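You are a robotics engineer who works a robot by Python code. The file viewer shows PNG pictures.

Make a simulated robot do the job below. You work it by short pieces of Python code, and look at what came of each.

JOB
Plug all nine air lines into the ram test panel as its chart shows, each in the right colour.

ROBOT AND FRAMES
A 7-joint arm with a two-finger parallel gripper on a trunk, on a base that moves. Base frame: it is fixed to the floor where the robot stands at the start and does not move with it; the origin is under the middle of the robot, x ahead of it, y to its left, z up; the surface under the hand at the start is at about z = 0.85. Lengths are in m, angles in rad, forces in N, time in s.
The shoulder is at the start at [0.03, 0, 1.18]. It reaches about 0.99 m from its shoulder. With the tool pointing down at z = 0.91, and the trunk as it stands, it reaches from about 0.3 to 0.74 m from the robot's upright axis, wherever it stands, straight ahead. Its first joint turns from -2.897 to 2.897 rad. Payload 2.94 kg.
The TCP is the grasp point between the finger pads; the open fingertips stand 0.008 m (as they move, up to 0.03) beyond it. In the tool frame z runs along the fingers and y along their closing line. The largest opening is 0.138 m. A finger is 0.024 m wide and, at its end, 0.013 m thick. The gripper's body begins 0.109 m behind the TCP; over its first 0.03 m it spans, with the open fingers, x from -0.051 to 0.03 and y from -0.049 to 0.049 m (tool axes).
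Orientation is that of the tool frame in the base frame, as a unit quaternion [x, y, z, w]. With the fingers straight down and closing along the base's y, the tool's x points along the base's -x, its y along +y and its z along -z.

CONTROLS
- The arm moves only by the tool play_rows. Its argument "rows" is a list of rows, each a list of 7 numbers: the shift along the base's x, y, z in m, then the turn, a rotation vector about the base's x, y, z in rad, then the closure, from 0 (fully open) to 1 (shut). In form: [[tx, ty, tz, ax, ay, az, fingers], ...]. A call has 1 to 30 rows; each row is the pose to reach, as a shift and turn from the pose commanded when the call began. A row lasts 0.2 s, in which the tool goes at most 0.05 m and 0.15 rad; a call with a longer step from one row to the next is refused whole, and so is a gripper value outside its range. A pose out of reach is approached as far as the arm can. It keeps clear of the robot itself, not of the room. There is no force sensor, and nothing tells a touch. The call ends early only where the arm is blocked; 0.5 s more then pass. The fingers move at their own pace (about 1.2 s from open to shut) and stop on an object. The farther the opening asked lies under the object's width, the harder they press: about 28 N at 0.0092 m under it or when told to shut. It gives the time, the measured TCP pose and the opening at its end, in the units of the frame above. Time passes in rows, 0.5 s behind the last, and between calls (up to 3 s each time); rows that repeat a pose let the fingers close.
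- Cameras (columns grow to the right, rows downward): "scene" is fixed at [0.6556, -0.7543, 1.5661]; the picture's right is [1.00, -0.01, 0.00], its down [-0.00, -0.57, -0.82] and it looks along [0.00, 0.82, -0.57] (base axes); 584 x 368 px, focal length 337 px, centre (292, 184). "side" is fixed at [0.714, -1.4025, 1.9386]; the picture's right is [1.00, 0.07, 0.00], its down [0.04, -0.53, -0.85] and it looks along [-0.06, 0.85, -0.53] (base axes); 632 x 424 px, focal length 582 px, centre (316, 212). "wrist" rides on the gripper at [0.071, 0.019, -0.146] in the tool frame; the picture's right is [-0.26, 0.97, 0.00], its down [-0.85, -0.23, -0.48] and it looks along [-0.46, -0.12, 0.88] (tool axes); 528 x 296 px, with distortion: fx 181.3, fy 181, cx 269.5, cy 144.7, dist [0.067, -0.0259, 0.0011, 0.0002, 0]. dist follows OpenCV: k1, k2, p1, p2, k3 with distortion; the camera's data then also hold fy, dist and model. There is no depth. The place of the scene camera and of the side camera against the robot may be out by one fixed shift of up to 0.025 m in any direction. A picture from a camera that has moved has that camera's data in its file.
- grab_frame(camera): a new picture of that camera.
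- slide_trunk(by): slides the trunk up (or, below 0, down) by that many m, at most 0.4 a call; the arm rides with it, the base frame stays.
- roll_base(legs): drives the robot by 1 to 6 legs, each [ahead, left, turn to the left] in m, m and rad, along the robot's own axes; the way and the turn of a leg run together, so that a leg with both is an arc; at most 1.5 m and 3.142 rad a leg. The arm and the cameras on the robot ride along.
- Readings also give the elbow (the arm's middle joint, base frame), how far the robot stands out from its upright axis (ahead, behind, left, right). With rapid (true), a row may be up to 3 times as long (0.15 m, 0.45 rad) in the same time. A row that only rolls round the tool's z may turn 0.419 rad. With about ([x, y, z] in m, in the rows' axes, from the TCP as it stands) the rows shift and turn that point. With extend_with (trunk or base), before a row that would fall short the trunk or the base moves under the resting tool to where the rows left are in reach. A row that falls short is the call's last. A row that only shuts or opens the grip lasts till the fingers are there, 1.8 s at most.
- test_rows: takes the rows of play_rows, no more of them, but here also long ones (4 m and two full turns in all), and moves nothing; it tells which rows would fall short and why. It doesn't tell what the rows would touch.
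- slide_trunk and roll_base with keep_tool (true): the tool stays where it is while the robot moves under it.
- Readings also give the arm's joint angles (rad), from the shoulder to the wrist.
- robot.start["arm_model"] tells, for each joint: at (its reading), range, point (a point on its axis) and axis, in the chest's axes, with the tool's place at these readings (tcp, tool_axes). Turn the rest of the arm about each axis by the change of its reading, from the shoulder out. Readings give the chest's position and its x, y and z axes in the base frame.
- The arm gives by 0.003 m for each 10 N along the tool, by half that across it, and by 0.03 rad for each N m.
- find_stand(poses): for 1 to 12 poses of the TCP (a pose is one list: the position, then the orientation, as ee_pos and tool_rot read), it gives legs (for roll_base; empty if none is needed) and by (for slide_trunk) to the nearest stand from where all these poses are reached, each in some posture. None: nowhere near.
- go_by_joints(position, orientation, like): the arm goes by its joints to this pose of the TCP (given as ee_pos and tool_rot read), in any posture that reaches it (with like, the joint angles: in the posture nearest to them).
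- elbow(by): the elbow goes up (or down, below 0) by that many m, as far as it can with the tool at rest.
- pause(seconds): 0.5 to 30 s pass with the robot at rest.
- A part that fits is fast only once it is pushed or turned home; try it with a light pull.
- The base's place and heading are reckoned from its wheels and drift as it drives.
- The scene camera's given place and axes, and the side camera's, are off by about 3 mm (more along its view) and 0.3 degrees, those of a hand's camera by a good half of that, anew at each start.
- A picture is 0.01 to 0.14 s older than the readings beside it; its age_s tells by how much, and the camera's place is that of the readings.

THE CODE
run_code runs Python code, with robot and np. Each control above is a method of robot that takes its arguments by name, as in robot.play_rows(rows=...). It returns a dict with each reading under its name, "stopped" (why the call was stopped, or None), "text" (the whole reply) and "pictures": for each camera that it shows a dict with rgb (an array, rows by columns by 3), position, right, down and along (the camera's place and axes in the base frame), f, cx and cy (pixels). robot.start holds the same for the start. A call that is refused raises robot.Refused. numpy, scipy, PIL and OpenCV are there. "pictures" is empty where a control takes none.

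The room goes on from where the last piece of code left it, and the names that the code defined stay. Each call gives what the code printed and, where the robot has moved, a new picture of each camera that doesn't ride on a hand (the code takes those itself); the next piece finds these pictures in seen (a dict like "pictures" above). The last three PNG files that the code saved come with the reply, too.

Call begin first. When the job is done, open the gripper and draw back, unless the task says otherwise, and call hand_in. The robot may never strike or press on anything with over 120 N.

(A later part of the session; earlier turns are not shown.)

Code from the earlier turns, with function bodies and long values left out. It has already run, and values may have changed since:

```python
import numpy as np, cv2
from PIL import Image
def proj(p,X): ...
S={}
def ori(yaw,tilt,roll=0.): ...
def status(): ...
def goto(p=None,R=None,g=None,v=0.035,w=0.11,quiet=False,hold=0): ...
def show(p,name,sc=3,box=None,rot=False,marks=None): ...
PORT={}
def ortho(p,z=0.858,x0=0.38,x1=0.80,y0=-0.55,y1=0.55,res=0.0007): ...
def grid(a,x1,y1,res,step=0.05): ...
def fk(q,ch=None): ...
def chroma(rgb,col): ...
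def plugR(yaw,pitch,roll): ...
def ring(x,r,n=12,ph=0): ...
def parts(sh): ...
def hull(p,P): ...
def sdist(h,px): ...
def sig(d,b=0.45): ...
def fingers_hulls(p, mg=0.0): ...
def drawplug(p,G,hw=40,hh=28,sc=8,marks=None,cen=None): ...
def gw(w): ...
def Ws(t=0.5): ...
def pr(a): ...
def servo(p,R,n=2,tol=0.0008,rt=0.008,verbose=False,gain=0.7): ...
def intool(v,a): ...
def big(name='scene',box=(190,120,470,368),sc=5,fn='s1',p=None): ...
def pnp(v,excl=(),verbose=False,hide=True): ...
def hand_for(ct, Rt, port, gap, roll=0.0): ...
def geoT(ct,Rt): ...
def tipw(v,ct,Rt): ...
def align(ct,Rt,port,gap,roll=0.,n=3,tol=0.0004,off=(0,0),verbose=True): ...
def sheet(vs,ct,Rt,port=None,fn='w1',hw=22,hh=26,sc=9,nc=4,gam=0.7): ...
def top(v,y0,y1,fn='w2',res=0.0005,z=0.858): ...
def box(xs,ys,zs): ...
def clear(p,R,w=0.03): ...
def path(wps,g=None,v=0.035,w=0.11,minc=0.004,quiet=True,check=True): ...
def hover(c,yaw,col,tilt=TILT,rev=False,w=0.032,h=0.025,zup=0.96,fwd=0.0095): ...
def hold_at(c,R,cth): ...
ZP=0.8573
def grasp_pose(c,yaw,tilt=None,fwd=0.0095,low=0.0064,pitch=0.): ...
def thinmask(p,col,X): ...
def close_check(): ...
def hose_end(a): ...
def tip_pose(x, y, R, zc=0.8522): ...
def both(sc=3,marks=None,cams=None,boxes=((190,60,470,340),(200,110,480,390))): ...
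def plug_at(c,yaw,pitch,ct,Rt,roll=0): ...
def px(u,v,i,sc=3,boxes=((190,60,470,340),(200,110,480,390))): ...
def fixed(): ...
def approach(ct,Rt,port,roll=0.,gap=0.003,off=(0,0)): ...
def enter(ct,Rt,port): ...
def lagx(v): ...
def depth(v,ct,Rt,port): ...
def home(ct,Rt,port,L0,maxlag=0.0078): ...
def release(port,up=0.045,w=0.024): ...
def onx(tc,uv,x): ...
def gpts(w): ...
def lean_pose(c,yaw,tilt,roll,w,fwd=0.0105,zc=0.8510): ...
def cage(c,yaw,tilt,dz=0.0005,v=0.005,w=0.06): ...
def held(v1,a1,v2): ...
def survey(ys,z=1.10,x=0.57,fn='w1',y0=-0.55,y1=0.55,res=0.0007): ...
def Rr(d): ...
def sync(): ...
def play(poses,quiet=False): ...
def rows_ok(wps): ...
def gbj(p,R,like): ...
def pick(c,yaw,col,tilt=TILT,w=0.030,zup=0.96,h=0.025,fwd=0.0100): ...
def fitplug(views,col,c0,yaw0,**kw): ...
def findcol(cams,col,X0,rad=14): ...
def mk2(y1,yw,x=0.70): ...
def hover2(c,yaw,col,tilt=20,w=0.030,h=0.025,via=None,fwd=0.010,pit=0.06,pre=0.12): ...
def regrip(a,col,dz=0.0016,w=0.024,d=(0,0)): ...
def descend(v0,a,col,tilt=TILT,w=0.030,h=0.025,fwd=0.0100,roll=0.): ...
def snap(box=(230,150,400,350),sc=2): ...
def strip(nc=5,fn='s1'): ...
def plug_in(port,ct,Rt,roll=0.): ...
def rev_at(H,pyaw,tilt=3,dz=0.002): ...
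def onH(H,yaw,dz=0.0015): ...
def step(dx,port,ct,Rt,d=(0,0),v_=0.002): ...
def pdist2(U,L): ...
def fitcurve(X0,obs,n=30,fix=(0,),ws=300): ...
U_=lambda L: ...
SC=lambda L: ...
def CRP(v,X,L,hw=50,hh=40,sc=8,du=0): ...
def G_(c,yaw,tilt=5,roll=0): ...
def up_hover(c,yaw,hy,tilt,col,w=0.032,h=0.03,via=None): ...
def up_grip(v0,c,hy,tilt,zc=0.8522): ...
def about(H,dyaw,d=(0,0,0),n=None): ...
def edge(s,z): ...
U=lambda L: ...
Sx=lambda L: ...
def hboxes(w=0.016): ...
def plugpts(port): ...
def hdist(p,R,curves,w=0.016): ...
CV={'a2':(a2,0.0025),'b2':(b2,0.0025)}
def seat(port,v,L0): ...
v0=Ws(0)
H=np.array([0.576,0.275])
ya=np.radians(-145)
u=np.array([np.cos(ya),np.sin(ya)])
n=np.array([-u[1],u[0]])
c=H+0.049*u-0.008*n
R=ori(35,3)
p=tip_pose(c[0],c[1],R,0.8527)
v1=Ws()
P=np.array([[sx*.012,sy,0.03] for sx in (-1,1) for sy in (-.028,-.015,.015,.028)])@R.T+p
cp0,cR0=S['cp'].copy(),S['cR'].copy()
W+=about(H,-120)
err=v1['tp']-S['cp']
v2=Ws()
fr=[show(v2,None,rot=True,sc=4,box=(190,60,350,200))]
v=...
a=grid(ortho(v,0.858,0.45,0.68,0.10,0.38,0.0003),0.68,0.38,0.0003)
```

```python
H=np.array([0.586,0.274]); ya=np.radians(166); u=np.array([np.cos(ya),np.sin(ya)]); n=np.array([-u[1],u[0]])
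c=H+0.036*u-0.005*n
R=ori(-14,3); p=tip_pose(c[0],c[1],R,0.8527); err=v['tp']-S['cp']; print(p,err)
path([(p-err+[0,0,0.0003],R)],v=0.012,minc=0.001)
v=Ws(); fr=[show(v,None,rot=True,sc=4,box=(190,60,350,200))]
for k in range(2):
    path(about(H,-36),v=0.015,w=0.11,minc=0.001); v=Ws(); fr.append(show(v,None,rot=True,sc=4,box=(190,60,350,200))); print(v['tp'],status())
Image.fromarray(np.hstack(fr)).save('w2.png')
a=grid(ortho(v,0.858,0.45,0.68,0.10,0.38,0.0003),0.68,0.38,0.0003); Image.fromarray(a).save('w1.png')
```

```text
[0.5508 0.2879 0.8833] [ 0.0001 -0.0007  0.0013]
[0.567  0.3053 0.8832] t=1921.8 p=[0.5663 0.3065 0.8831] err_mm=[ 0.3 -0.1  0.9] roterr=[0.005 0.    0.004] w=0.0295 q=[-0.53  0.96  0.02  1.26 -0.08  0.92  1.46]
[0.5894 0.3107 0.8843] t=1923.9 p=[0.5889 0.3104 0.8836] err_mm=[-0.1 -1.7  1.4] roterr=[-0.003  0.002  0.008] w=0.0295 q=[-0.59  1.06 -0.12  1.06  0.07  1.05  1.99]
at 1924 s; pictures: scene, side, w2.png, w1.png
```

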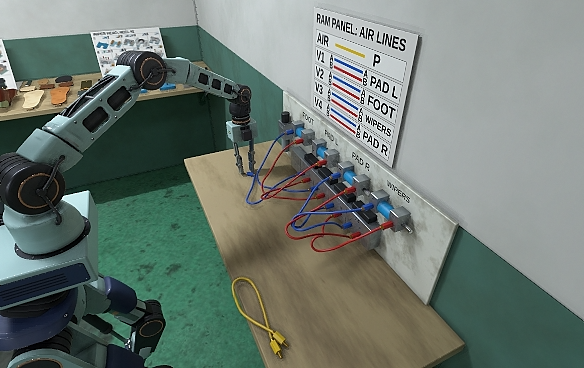

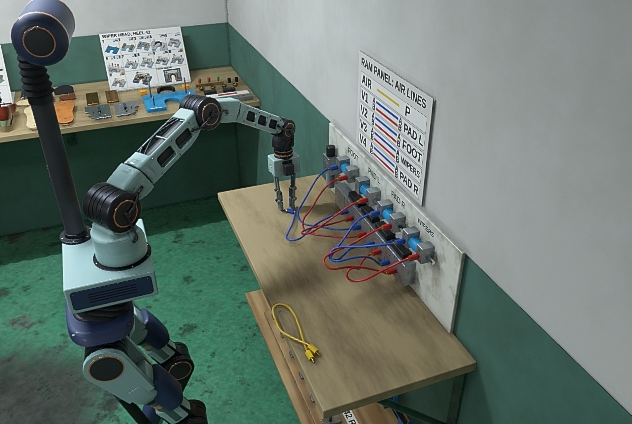

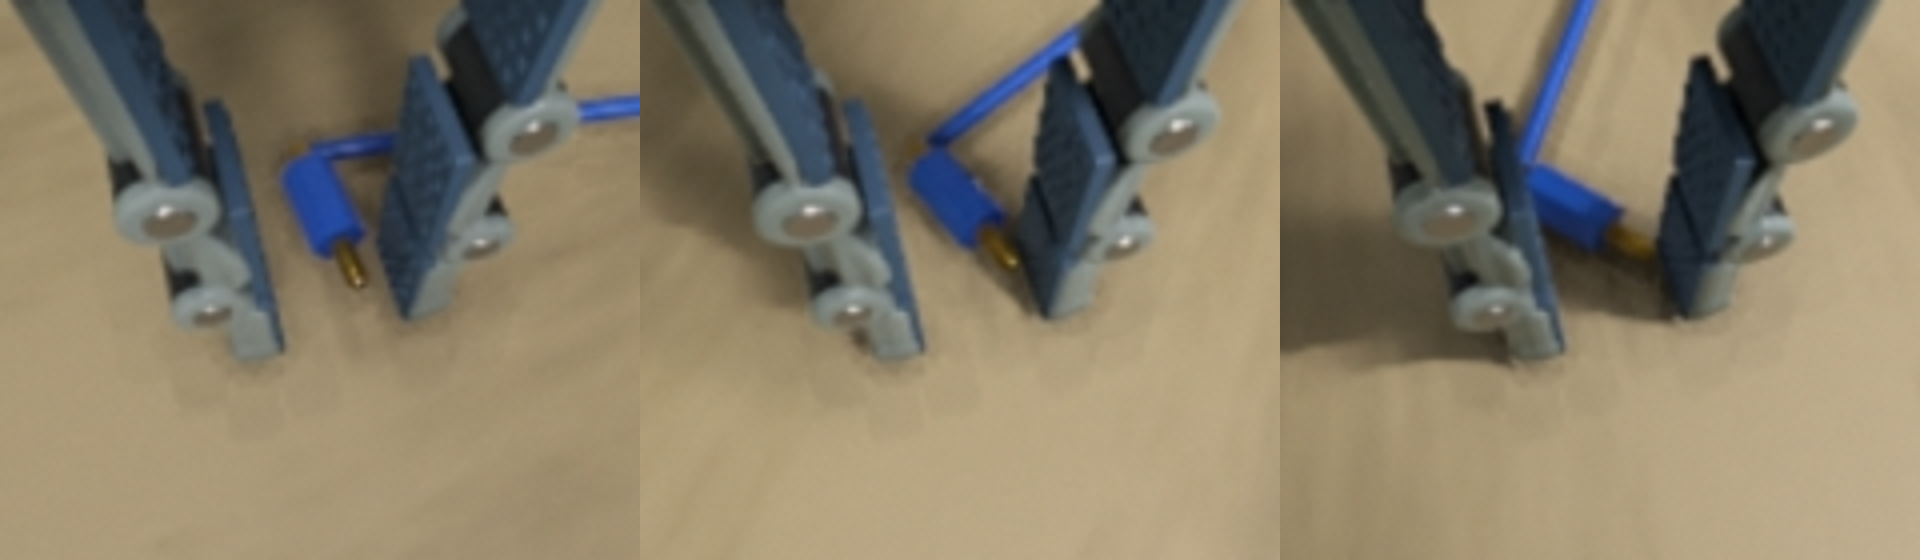

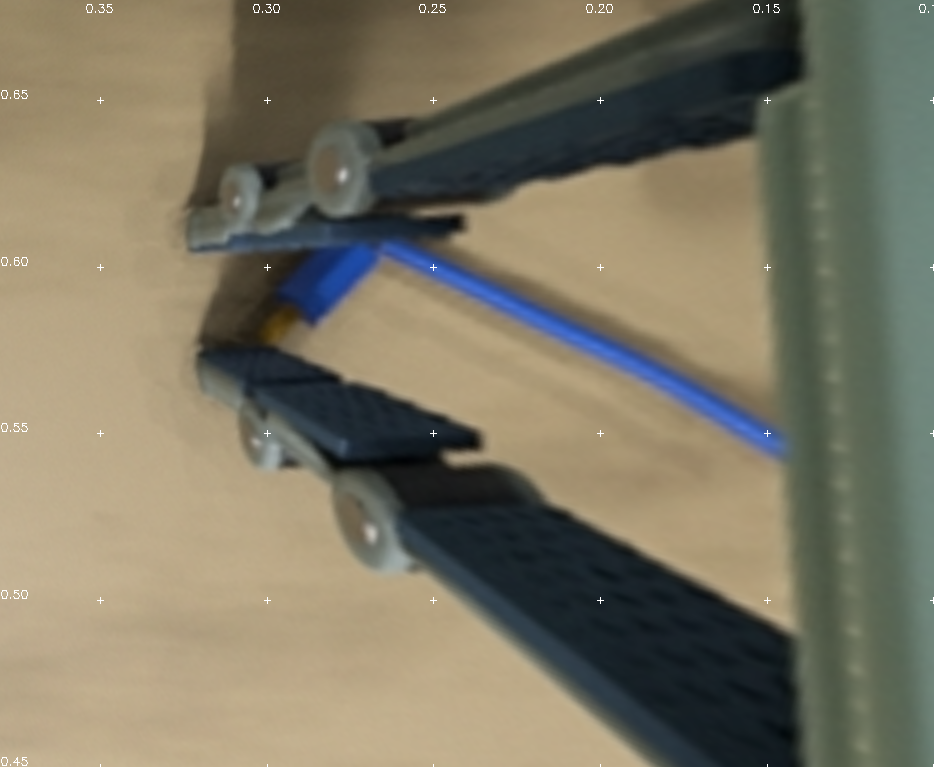

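```python
path([(S['cp']+[-0.003,0,0.0],None),(S['cp']+[-0.003,0,0.03],None)],v=0.015,minc=0.001)
R=ori(-45,3); p=tip_pose(0.595,0.283,R)
print([hdist(p+[0,0,h],R,CV,0.032) for h in (0,0.03,0.07)])
path([(p+[0,0,0.03],R)],v=0.02)
v0=Ws(); a,e,G=fitplug([v0],'b',[0.595,0.283,ZP],135,sd=(.01,.01,.0002,.3,.005,.02),iters=(2.5,1.5,0.8,0.5)); print(pr(a),round(e,3),status())
Image.fromarray(drawplug(v0,G,60,45,8)).save('w1.png'); show(v0,'w2',rot=True,sc=2);
```

```text
[(0.0368, 'a2', 'mod', [0.635, 0.207, 0.981]), (0.0497, 'a2', 'mod', [0.658, 0.219, 0.998]), (0.0588, 'a2', 'kn', [0.601, 0.192, 0.957])]
c=[0.595  0.2836 0.8573] ypr=[135.3   0.   -0.1] 0.062 t=1927.6 p=[0.5943 0.284  0.9138] err_mm=[ 0.4 -0.2  1. ] roterr=[-0.005 -0.002  0.006] w=0.0295 q=[-0.47  0.95  0.04  1.18 -0.1   1.    1.33]
at 1928 s; pictures: scene, side, w1.png, w2.png
```

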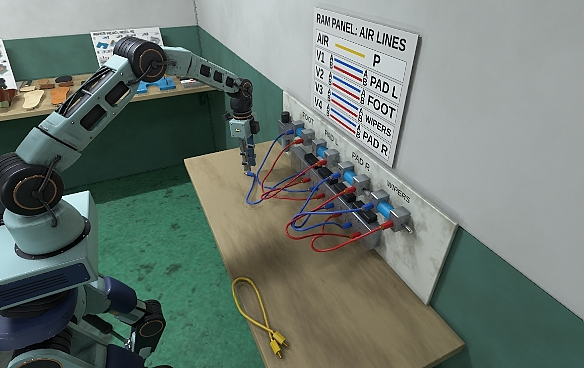

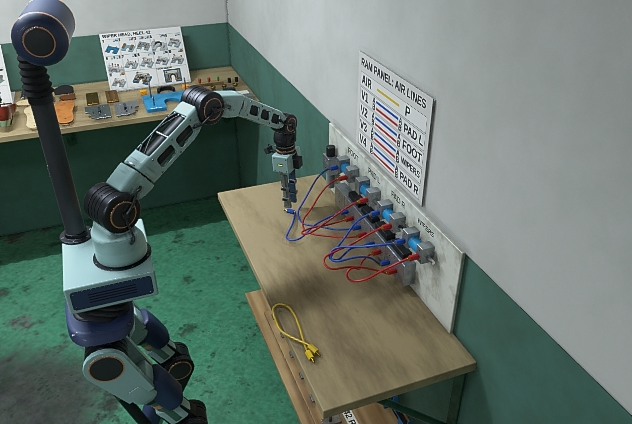

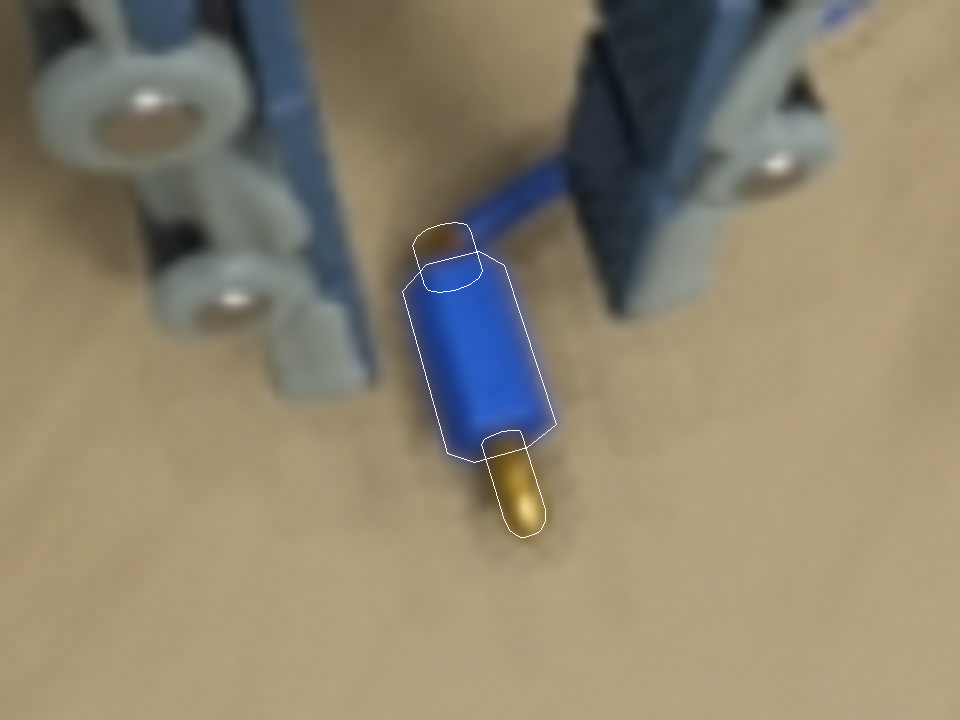

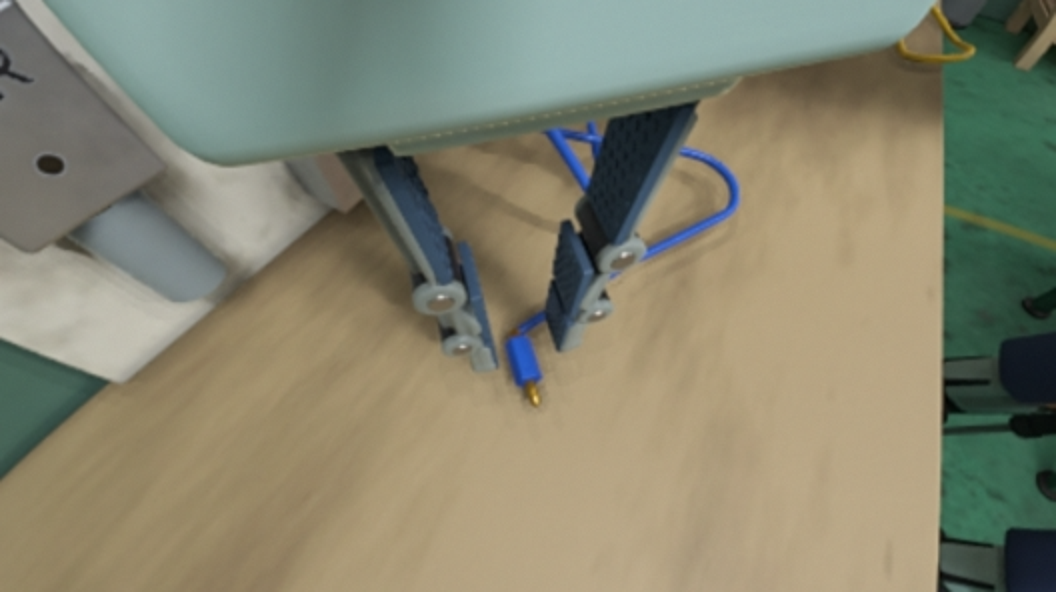

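```python
u=np.array([np.cos(a[3]),np.sin(a[3])])
v1,v2=up_grip(v0,a[:2]+0.002*u,np.degrees(a[3])-180,3)
H=a[:2]-0.02*u
W=about(H,-38,(0.525-H[0],0.262-H[1],0.0),n=8)
print(rows_ok(W),[hdist(p,R,CV)[:3] for p,R in W[::2]])
assert 0.014<S['w']<0.018 and 'every row' in rows_ok(W)
path([(S['cp']+[0,0,0.001],None)]+[(p+[0,0,0.001],R) for p,R in W],v=0.012,w=0.08,minc=0.001)
v=Ws(); show(v,'w2',rot=True,sc=2); print(status())
Image.fromarray(both(3)).save('s1.png')
```

```text
closed t=1932.4 p=[0.593  0.2858 0.8823] err_mm=[ 1.5 -2.   0.8] roterr=[-0.007  0.002  0.004] w=0.0163 q=[-0.47  1.    0.04  1.18 -0.1   0.95  1.33]
every row is in reach [(0.0479, 'a2', 'mod'), (0.0581, 'a2', 'mod'), (0.0646, 'a2', 'mod'), (0.0732, 'a2', 'mod')]
t=1936.7 p=[0.5235 0.2857 0.8842] err_mm=[ 1.2 -1.6  1.7] roterr=[-0.001 -0.002  0.006] w=0.0163 q=[-0.63  0.86 -0.12  1.46  0.06  0.84  1.95]
at 1937 s; pictures: scene, side, w2.png, s1.png
```

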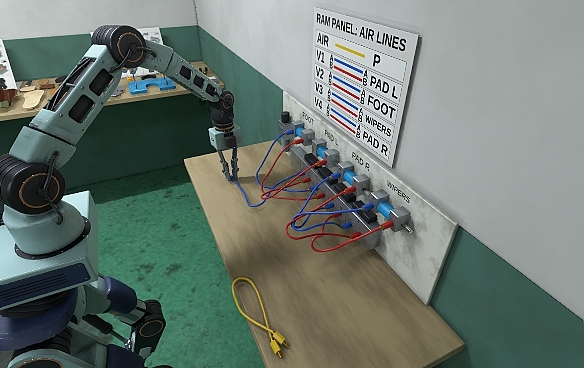

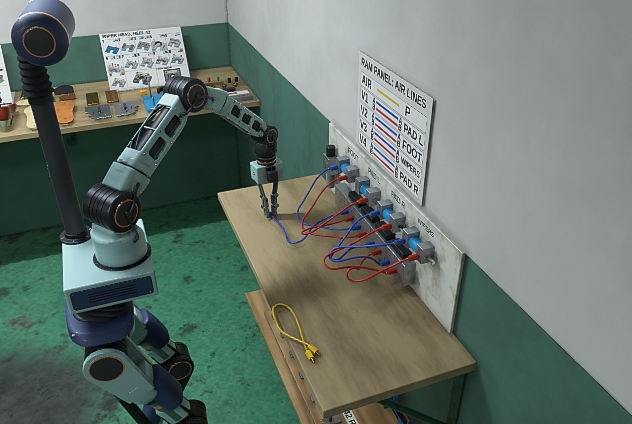

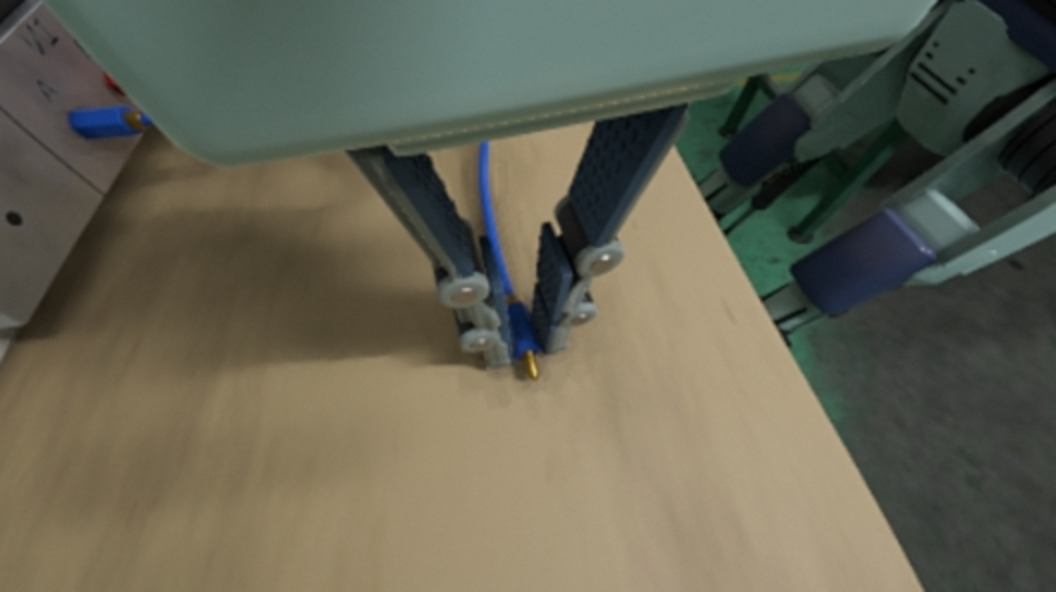

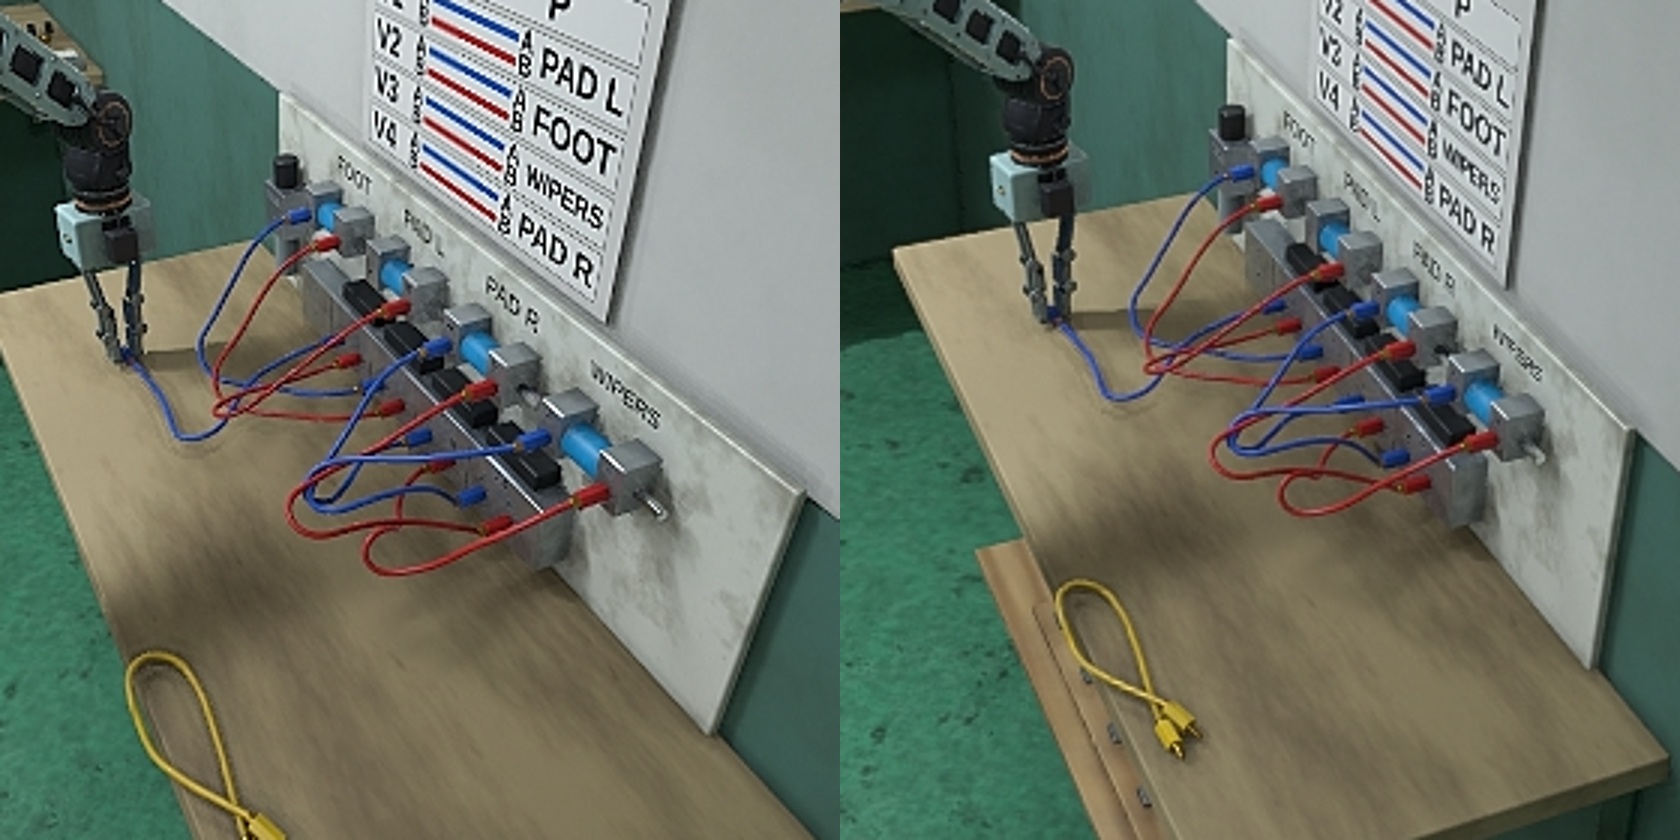

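```python
path([(S['cp']-[0,0,0.001],None)],v=0.01,minc=0.001)
goto(g=gw(0.030),quiet=True)
path([(S['cp']+[0,0,0.03],None)],v=0.02,minc=0.001)
v=Ws(); a,e,G=fitplug([v],'b',[0.523,0.282,ZP],97,sd=(.01,.01,.0002,.3,.005,.02),iters=(2.5,1.5,0.8,0.5)); print(pr(a),e)
yw=np.degrees(a[3]); p,R=grasp_pose(a[:3],yw,20,fwd=0.01)
via=[([0.50,0.27,0.99],ori(-60,3)),([0.49,0.27,1.0],ori(10,5)),([0.50,0.26,1.0],ori(70,15))]
print([hdist(np.array(q),Q,CV,0.03)[:3] for q,Q in via+[(p+[0,0,.025]-R[:,2]*0.06,R),(p,R)]])
v0,a,G=hover2(a[:3],yw,'b',20,via=via,pre=0.06)
```

```text
c=[0.5269 0.285  0.8573] ypr=[97.8  0.  -0.1] 0.10511711572109825
[(0.1021, 'a2', 'tip'), (0.0981, 'a2', 'tip'), (0.0846, 'a2', 'kn'), (0.0578, 'a2', 'kn'), (0.03, 'a2', 'body')]
clear at grasp (0.0334, 'kn')
Traceback (most recent call last):
  File "code275", line 8, in <module>
    v0,a,G=hover2(a[:3],yw,'b',20,via=via,pre=0.06)
           ~~~~~~^^^^^^^^^^^^^^^^^^^^^^^^^^^^^^^^^^
  File "code97", line 6, in hover2
    if 'every row' not in t: raise RuntimeError(t)
                             ^^^^^^^^^^^^^^^^^^^^^
RuntimeError: would fall short: row 4, 5, 6 (row 4: joint 7 at its end (1 is at the shoulder); short by 0.01 m and 1.239 rad; another posture of the arm reaches the last pose; with extend_with the robot looks for a place from which the rows are in reach)
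at 1939 s; pictures: scene, side
```

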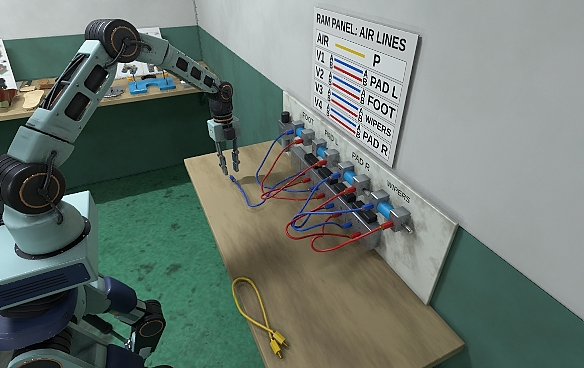

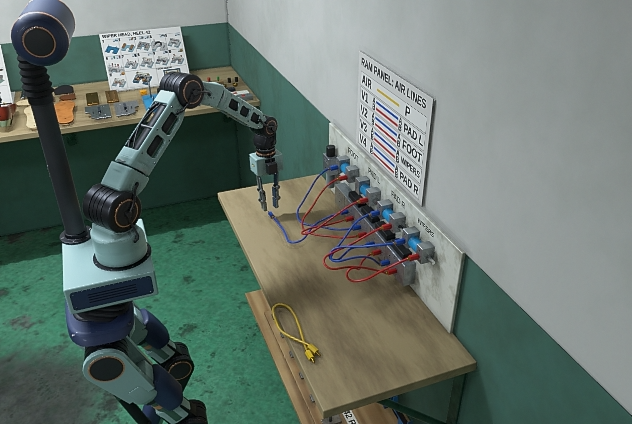

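```python
assert 'every row' in rows_ok(via[:2]); path(via[:2]); print(status())
v0,a,G=hover2(a[:3],yw,'b',20,via=via[2:],pre=0.06)
```

```text
t=1943.0 p=[0.4899 0.2696 1.002 ] err_mm=[-0.1 -0.4  2. ] roterr=[0.    0.003 0.008] w=0.0294 q=[-0.34  0.54  0.27  1.68 -0.22  0.87  0.52]
clear at grasp (0.0334, 'kn')
c=[0.5241 0.2829 0.8573] ypr=[94.5 -0.   0.1] 0.111 t=1948.8 p=[0.528  0.2724 0.9102] err_mm=[-0.4 -1.1  2. ] roterr=[ 0.    -0.002  0.003] w=0.0294 q=[ 0.15  0.91  0.73  1.61 -0.32  0.72 -1.14]
at 1949 s; pictures: scene, side, w1.png, w2.png
```

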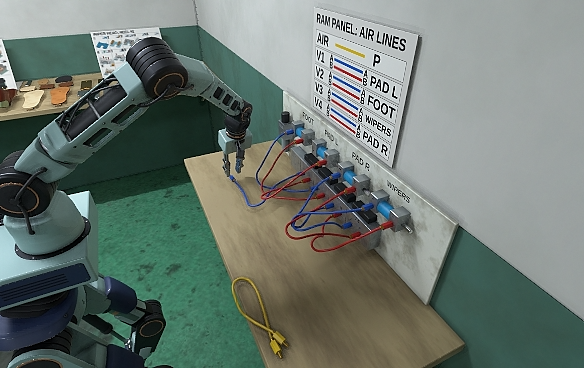

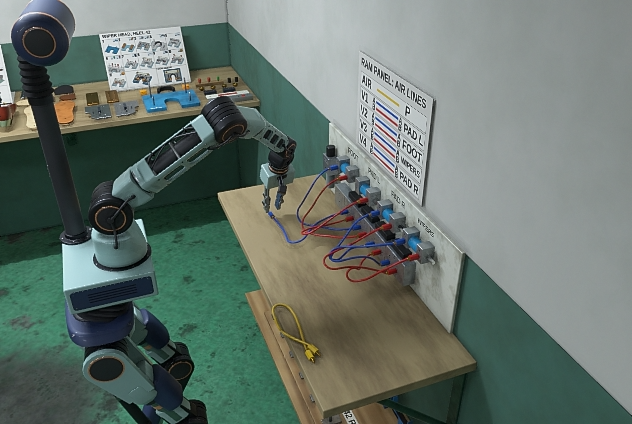

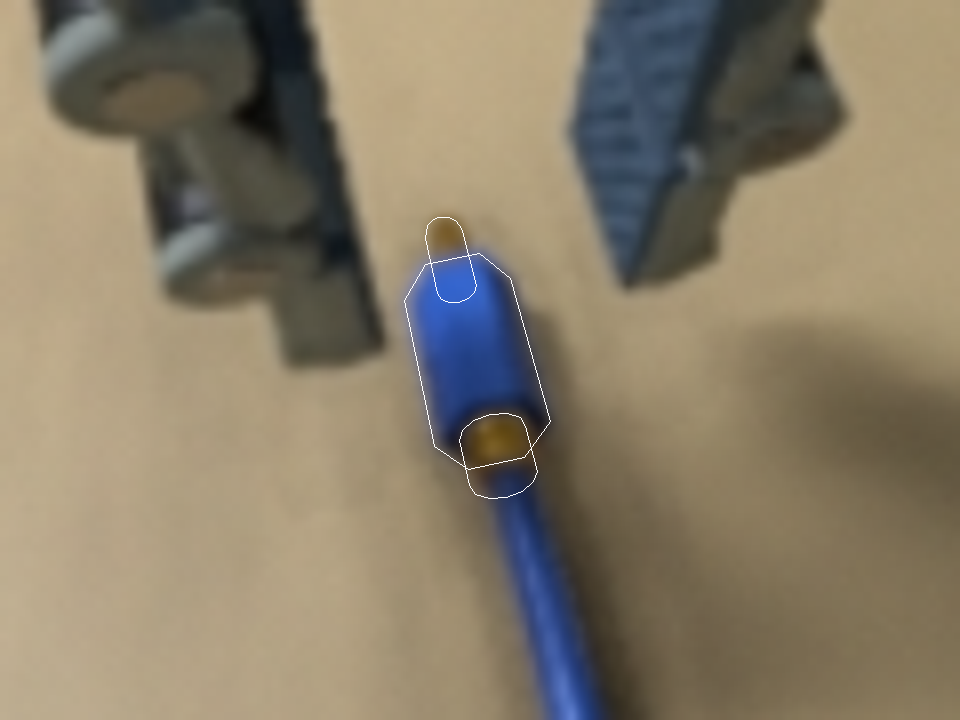

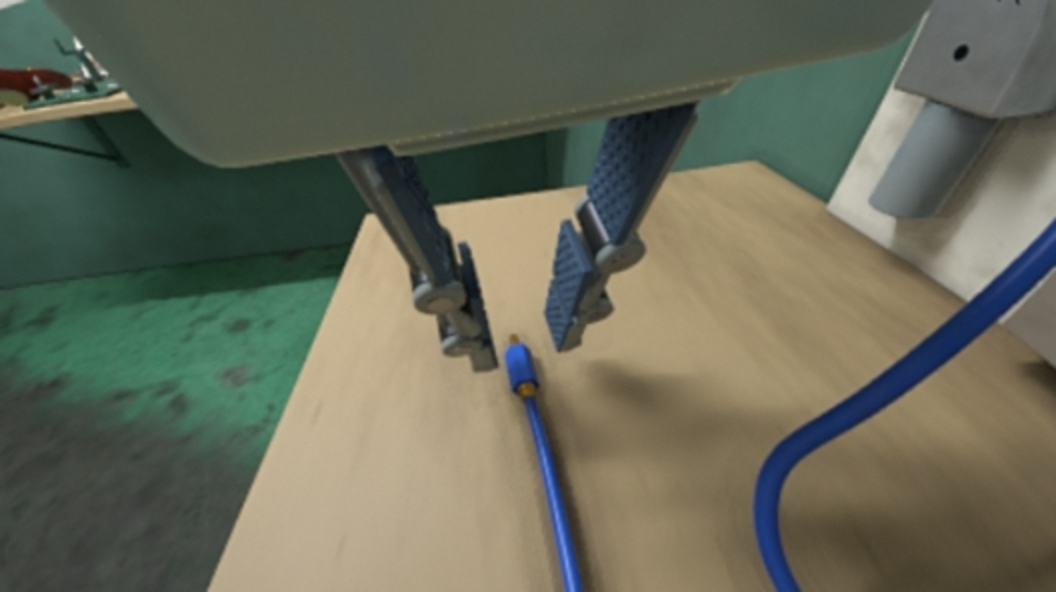

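```python
ct,Rt,vs=descend(v0,a,'b',20); print(ct,Rt,status()); sheet(vs[1:],ct,Rt); show(vs[-1],'w2',rot=True,sc=2);
```

```text
low c=[0.5247 0.2826 0.8572] ypr=[93.1 -0.   0.1] 0.115 corner z 0.8504 [-0.0016  0.0003  0.0277]
closed t=1954.2 p=[0.5245 0.2712 0.8832] err_mm=[ 0.2 -0.4  1.9] roterr=[ 0.001 -0.002  0.007] w=0.016 q=[ 0.13  0.93  0.69  1.65 -0.33  0.63 -1.09]
[-0.0016  0.0008  0.0277] [[-0.9392  0.     -0.3433]
 [ 0.      1.      0.    ]
 [ 0.3433  0.     -0.9392]] t=1954.2 p=[0.5245 0.2712 0.8832] err_mm=[ 0.2 -0.4  1.9] roterr=[ 0.001 -0.002  0.007] w=0.016 q=[ 0.13  0.93  0.69  1.65 -0.33  0.63 -1.09]
at 1954 s; pictures: scene, side, w1.png, w2.png
```

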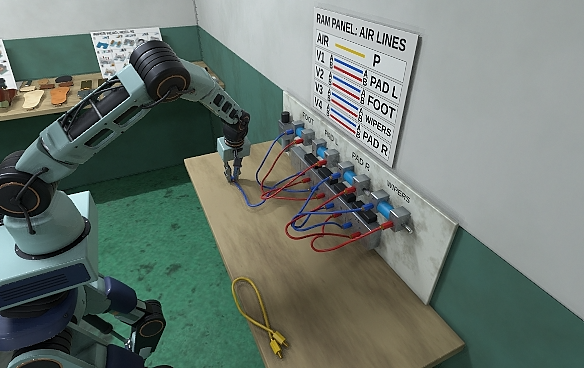

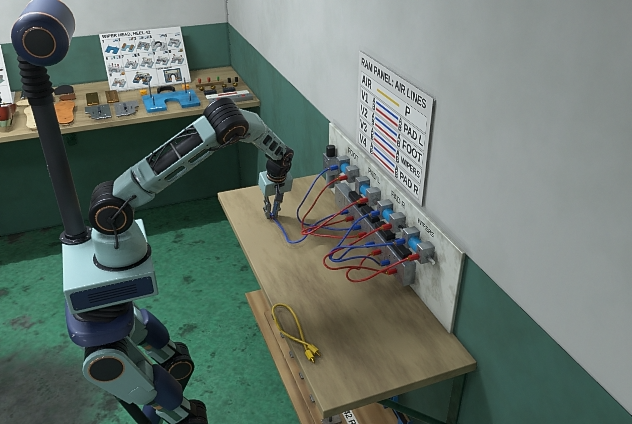

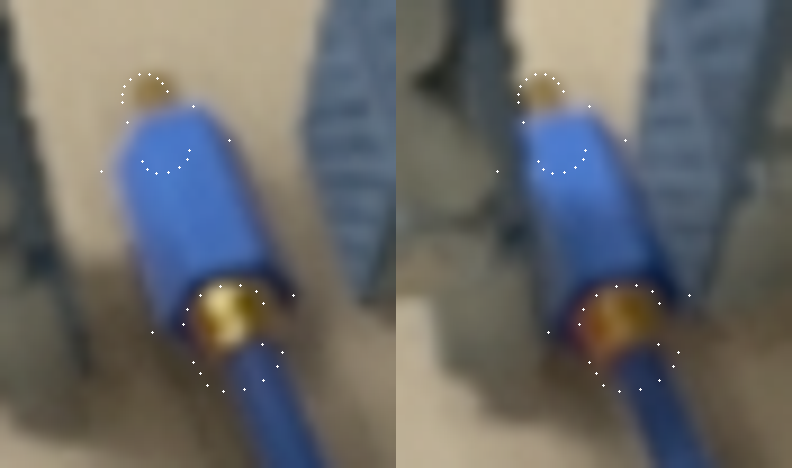

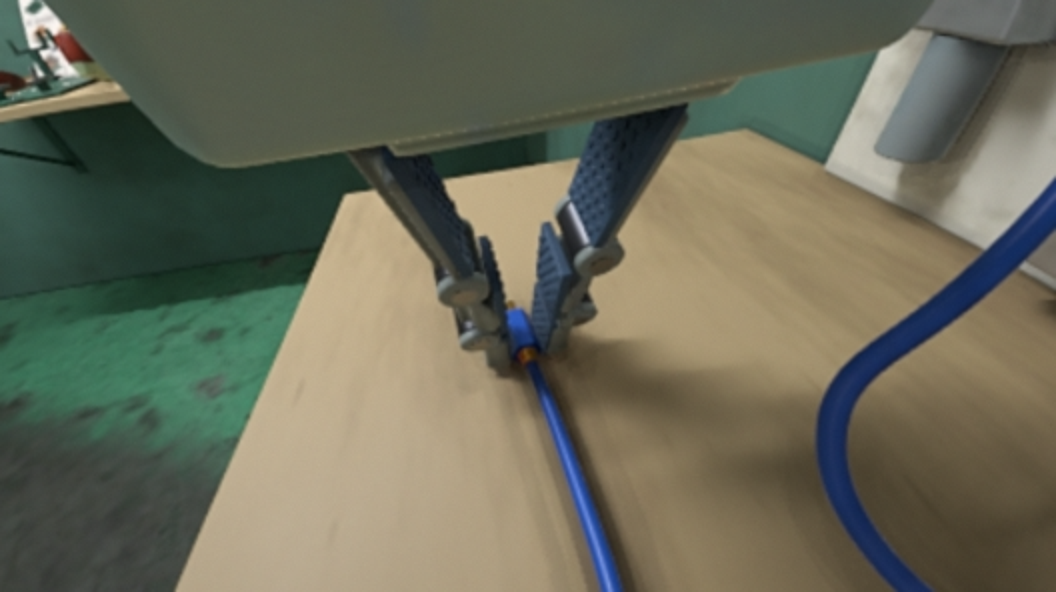

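```python
W=[plug_at([0.52,0.275,0.89],93,0,ct,Rt),plug_at([0.51,0.24,0.96],80,5,ct,Rt),plug_at([0.53,0.16,1.02],50,8,ct,Rt),plug_at([0.59,0.10,1.045],20,5,ct,Rt),plug_at([0.66,0.08,1.04],0,0,ct,Rt)]
print([hdist(p,R,CV)[:3] for p,R in W],hdist(*hand_for(ct,Rt,'LA',-0.014),CV)); t=rows_ok(W+[hand_for(ct,Rt,'LA',-0.02)]); print(t); assert 'every row' in t
ims=[]
path(W[:1],v=0.015,minc=0.001); snap((200,110,370,270),3)
for w_ in W[1:]:
    path([w_],v=0.02,w=0.09); snap((200,110,370,270),3)
strip(3); v=Ws(); show(v,'w2',rot=True,sc=2); print(status())
```

```text
[(0.0546, 'a2', 'body'), (0.0585, 'a2', 'kn'), (0.0851, 'a2', 'tip'), (0.0815, 'b2', 'tip'), (0.0613, 'b2', 'tip')] (0.0452, 'FB', 'kn', [0.725, 0.158, 1.025])
every row is in reach
t=1961.7 p=[0.6506 0.0789 1.0658] err_mm=[ 1.6 -0.3  0.3] roterr=[-0.001 -0.001  0.003] w=0.016 q=[ 0.01  0.52  0.22  1.54 -0.24  0.75  0.31]
at 1962 s; pictures: scene, side, s1.png, w2.png
```

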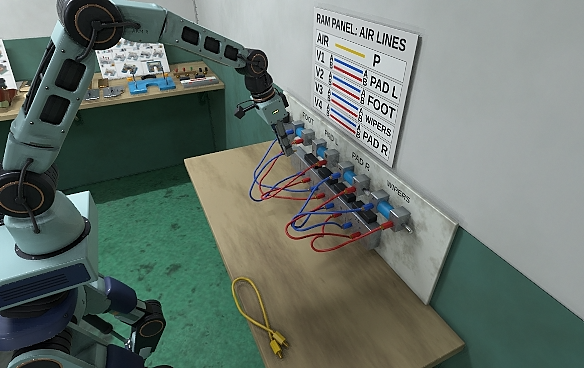

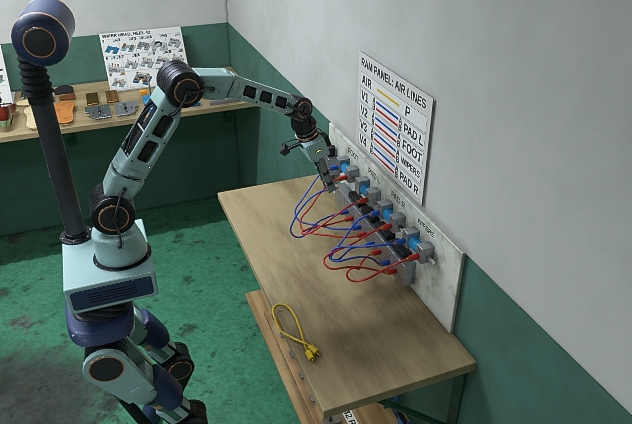

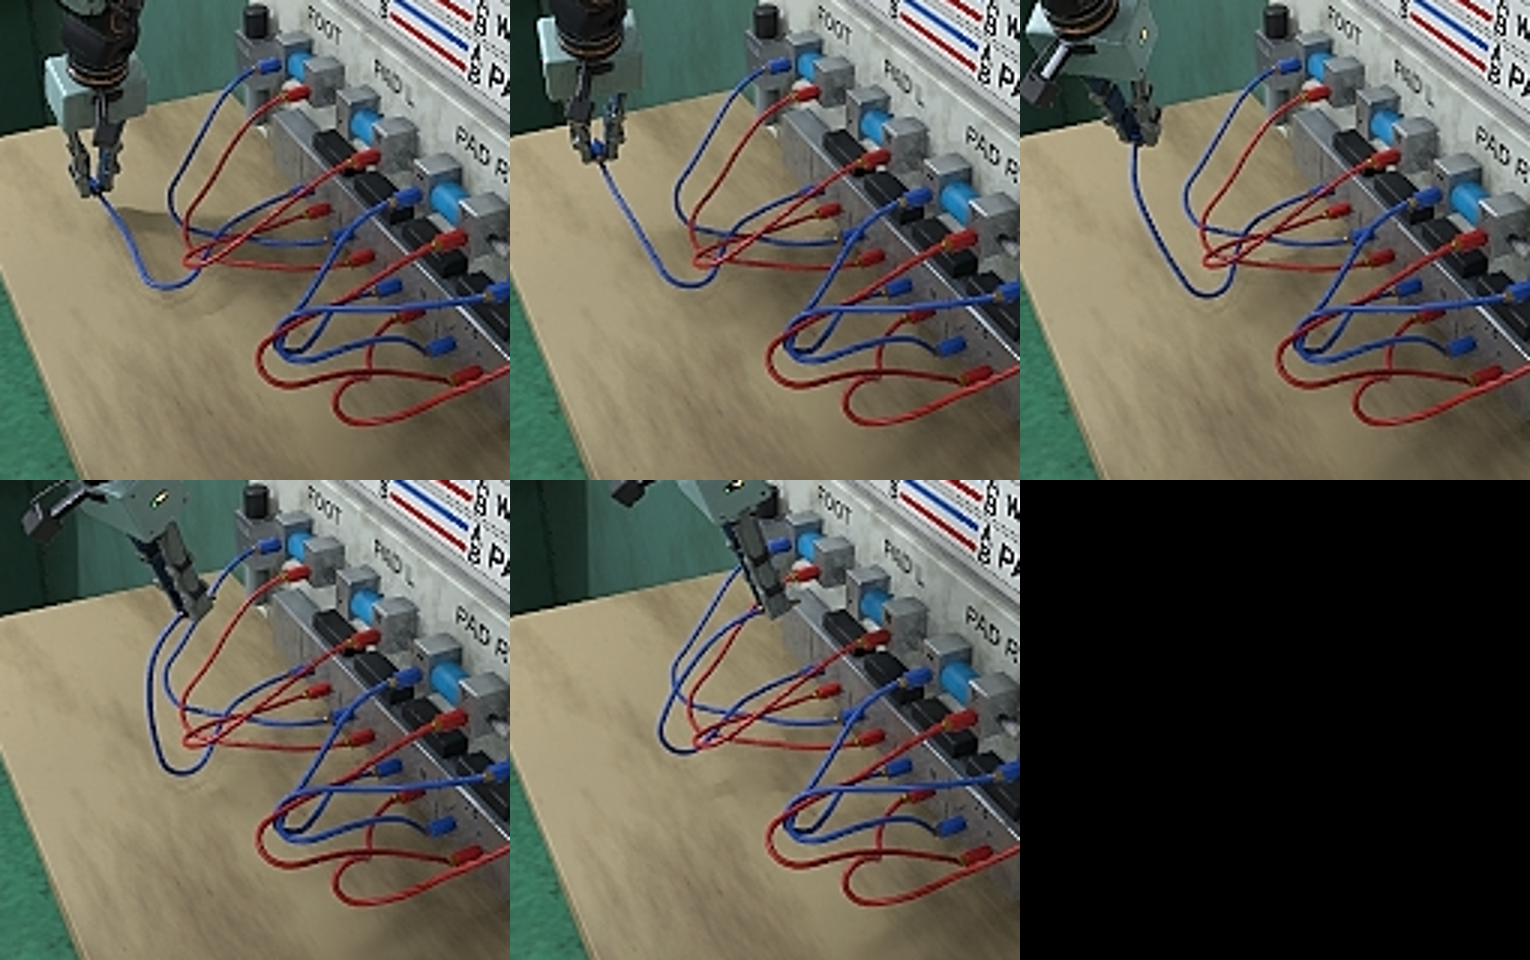

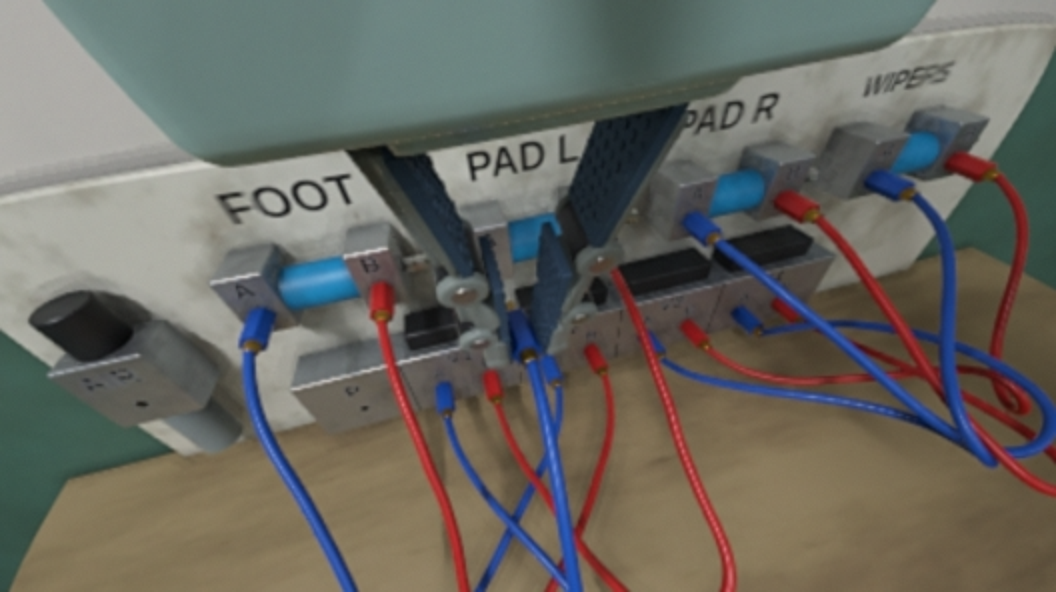

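```python
path([plug_at([0.695,0.079,1.027],0,0,ct,Rt)],v=0.02)
va=pnp(Ws(),verbose=True); print(list(va['dots']))
v=approach(ct,Rt,'LA',0); L0=lagx(v); print(L0,status())
sheet([va,v],ct,Rt,'LA',sc=14); show(v,'w2',rot=True,sc=2,marks=proj(v,[PORT[k] for k in PORT]));
```

```text
pnp ['AIR', 'P'] shift [ 0.4  0.2  0.1  0.5 -0.4 -0.9] res 0.07
['AIR', 'P']
clear at home (0.0022, 'tip')
   align 2 [-0.45  0.1  -0.13] [ 0.    -0.    -0.005]
0.0007160621461933525 t=1966.0 p=[0.7092 0.079  1.0508] err_mm=[0.7 0.1 2.5] roterr=[0.001 0.    0.005] w=0.016 q=[-0.    0.7   0.21  1.29 -0.25  0.83  0.28]
at 1966 s; pictures: scene, side, w1.png, w2.png
```

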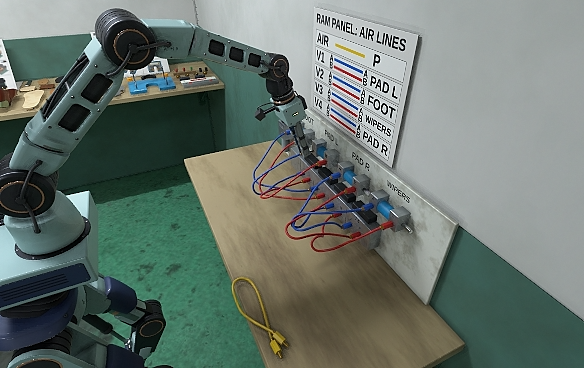

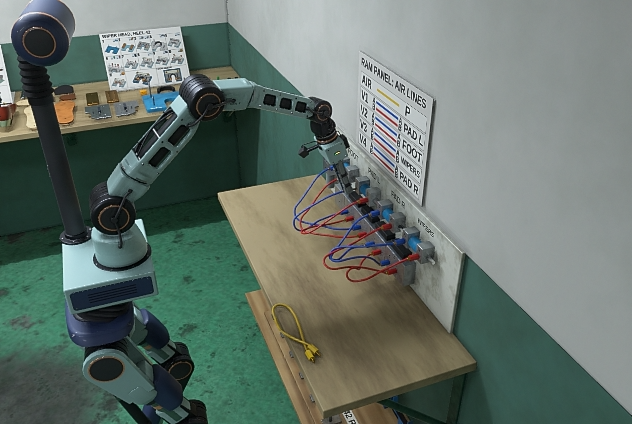

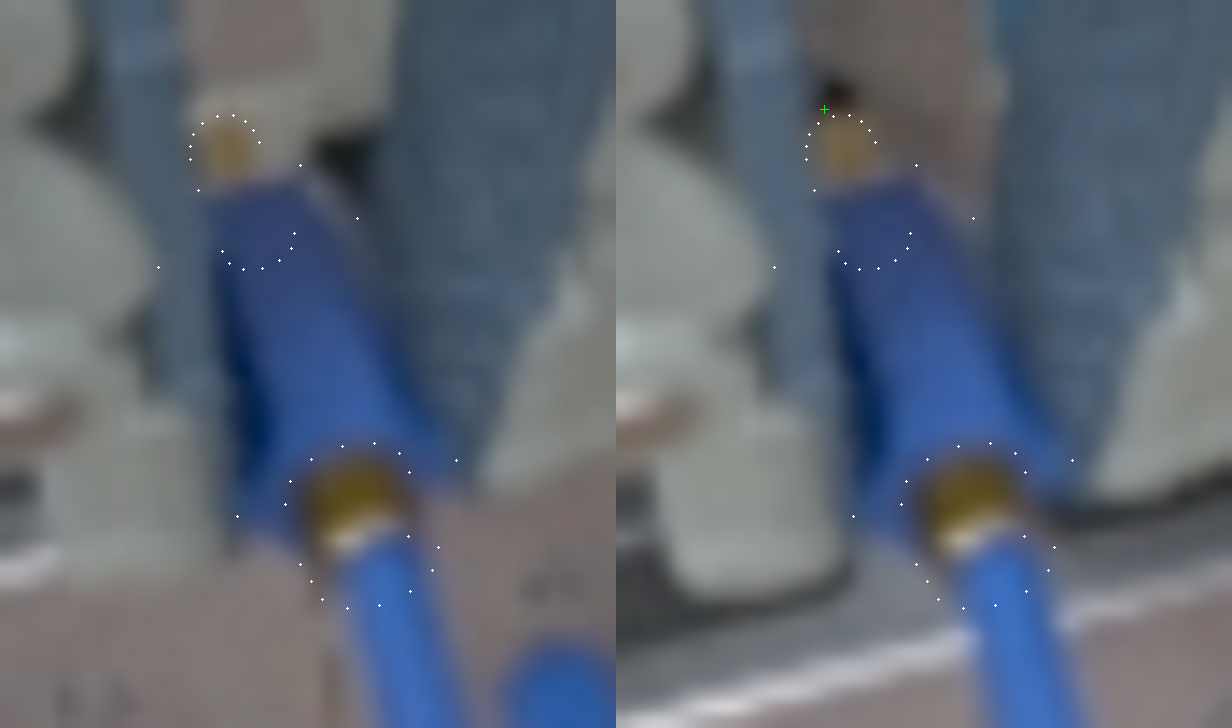

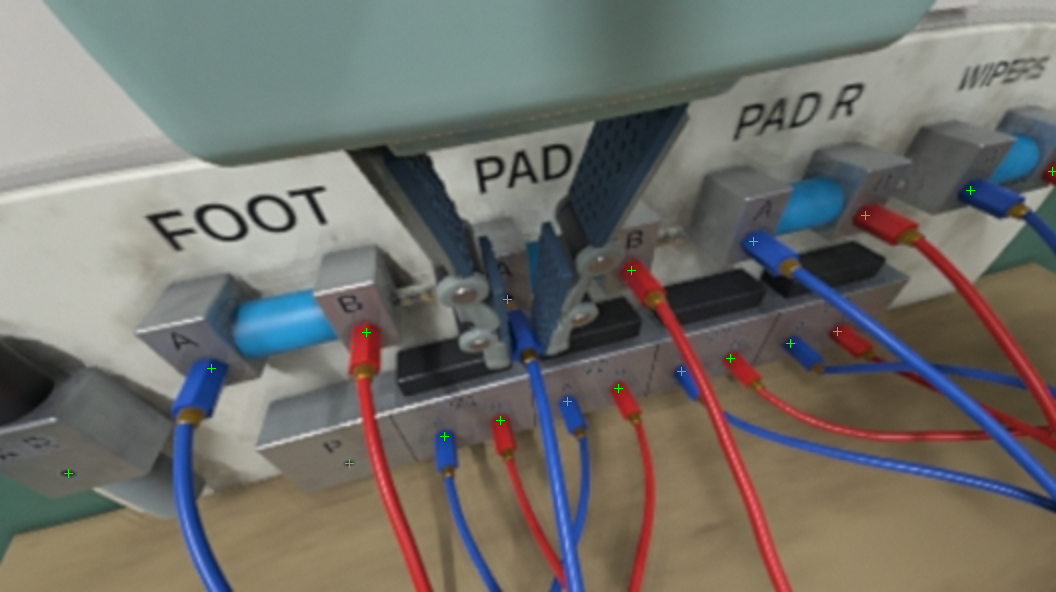

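```python
ok=seat('LA',v,L0)
```

```text
   step 2 tip-port [1.  0.  0.2] lag [ 0.2 -0.5  1.9] rot [-0.001 -0.     0.004] w 0.016
   step 2 tip-port [3.4 0.3 0.4] lag [-0.8 -0.3  2.2] rot [0.    0.002 0.005] w 0.016
   step 2 tip-port [5.2 0.2 0.3] lag [-1.  -0.3  2.2] rot [0.    0.004 0.003] w 0.016
   step 2 tip-port [7.  0.4 0.2] lag [-1.6 -0.1  2.2] rot [-0.     0.006  0.004] w 0.016
   step 2 tip-port [8.2 0.1 0.2] lag [-2.8 -0.5  2.3] rot [0.    0.008 0.004] w 0.016
   step 2 tip-port [ 9.1  0.2 -0.1] lag [-4.4 -0.3  2.2] rot [-0.     0.012  0.002] w 0.016
   step 2 tip-port [11.5  0.3  0.7] lag [-4.4 -0.2  2.9] rot [-0.002  0.011  0.002] w 0.016
   step 2 tip-port [13.4  0.4  0.2] lag [-5.  -0.1  2.5] rot [-0.     0.014  0.003] w 0.016
   step 2 tip-port [13.6  0.6  0. ] lag [-7.1  0.1  2.5] rot [-0.001  0.02   0.002] w 0.016
   step 2 tip-port [13.4  0.6  0.3] lag [ 2. -0.  2.] rot [ 0.001 -0.003  0.004] w 0.016
depth pushed 13.6, pulled 13.4, pull lag 1.2
OK
at 1979 s; pictures: scene, side, w1.png
```

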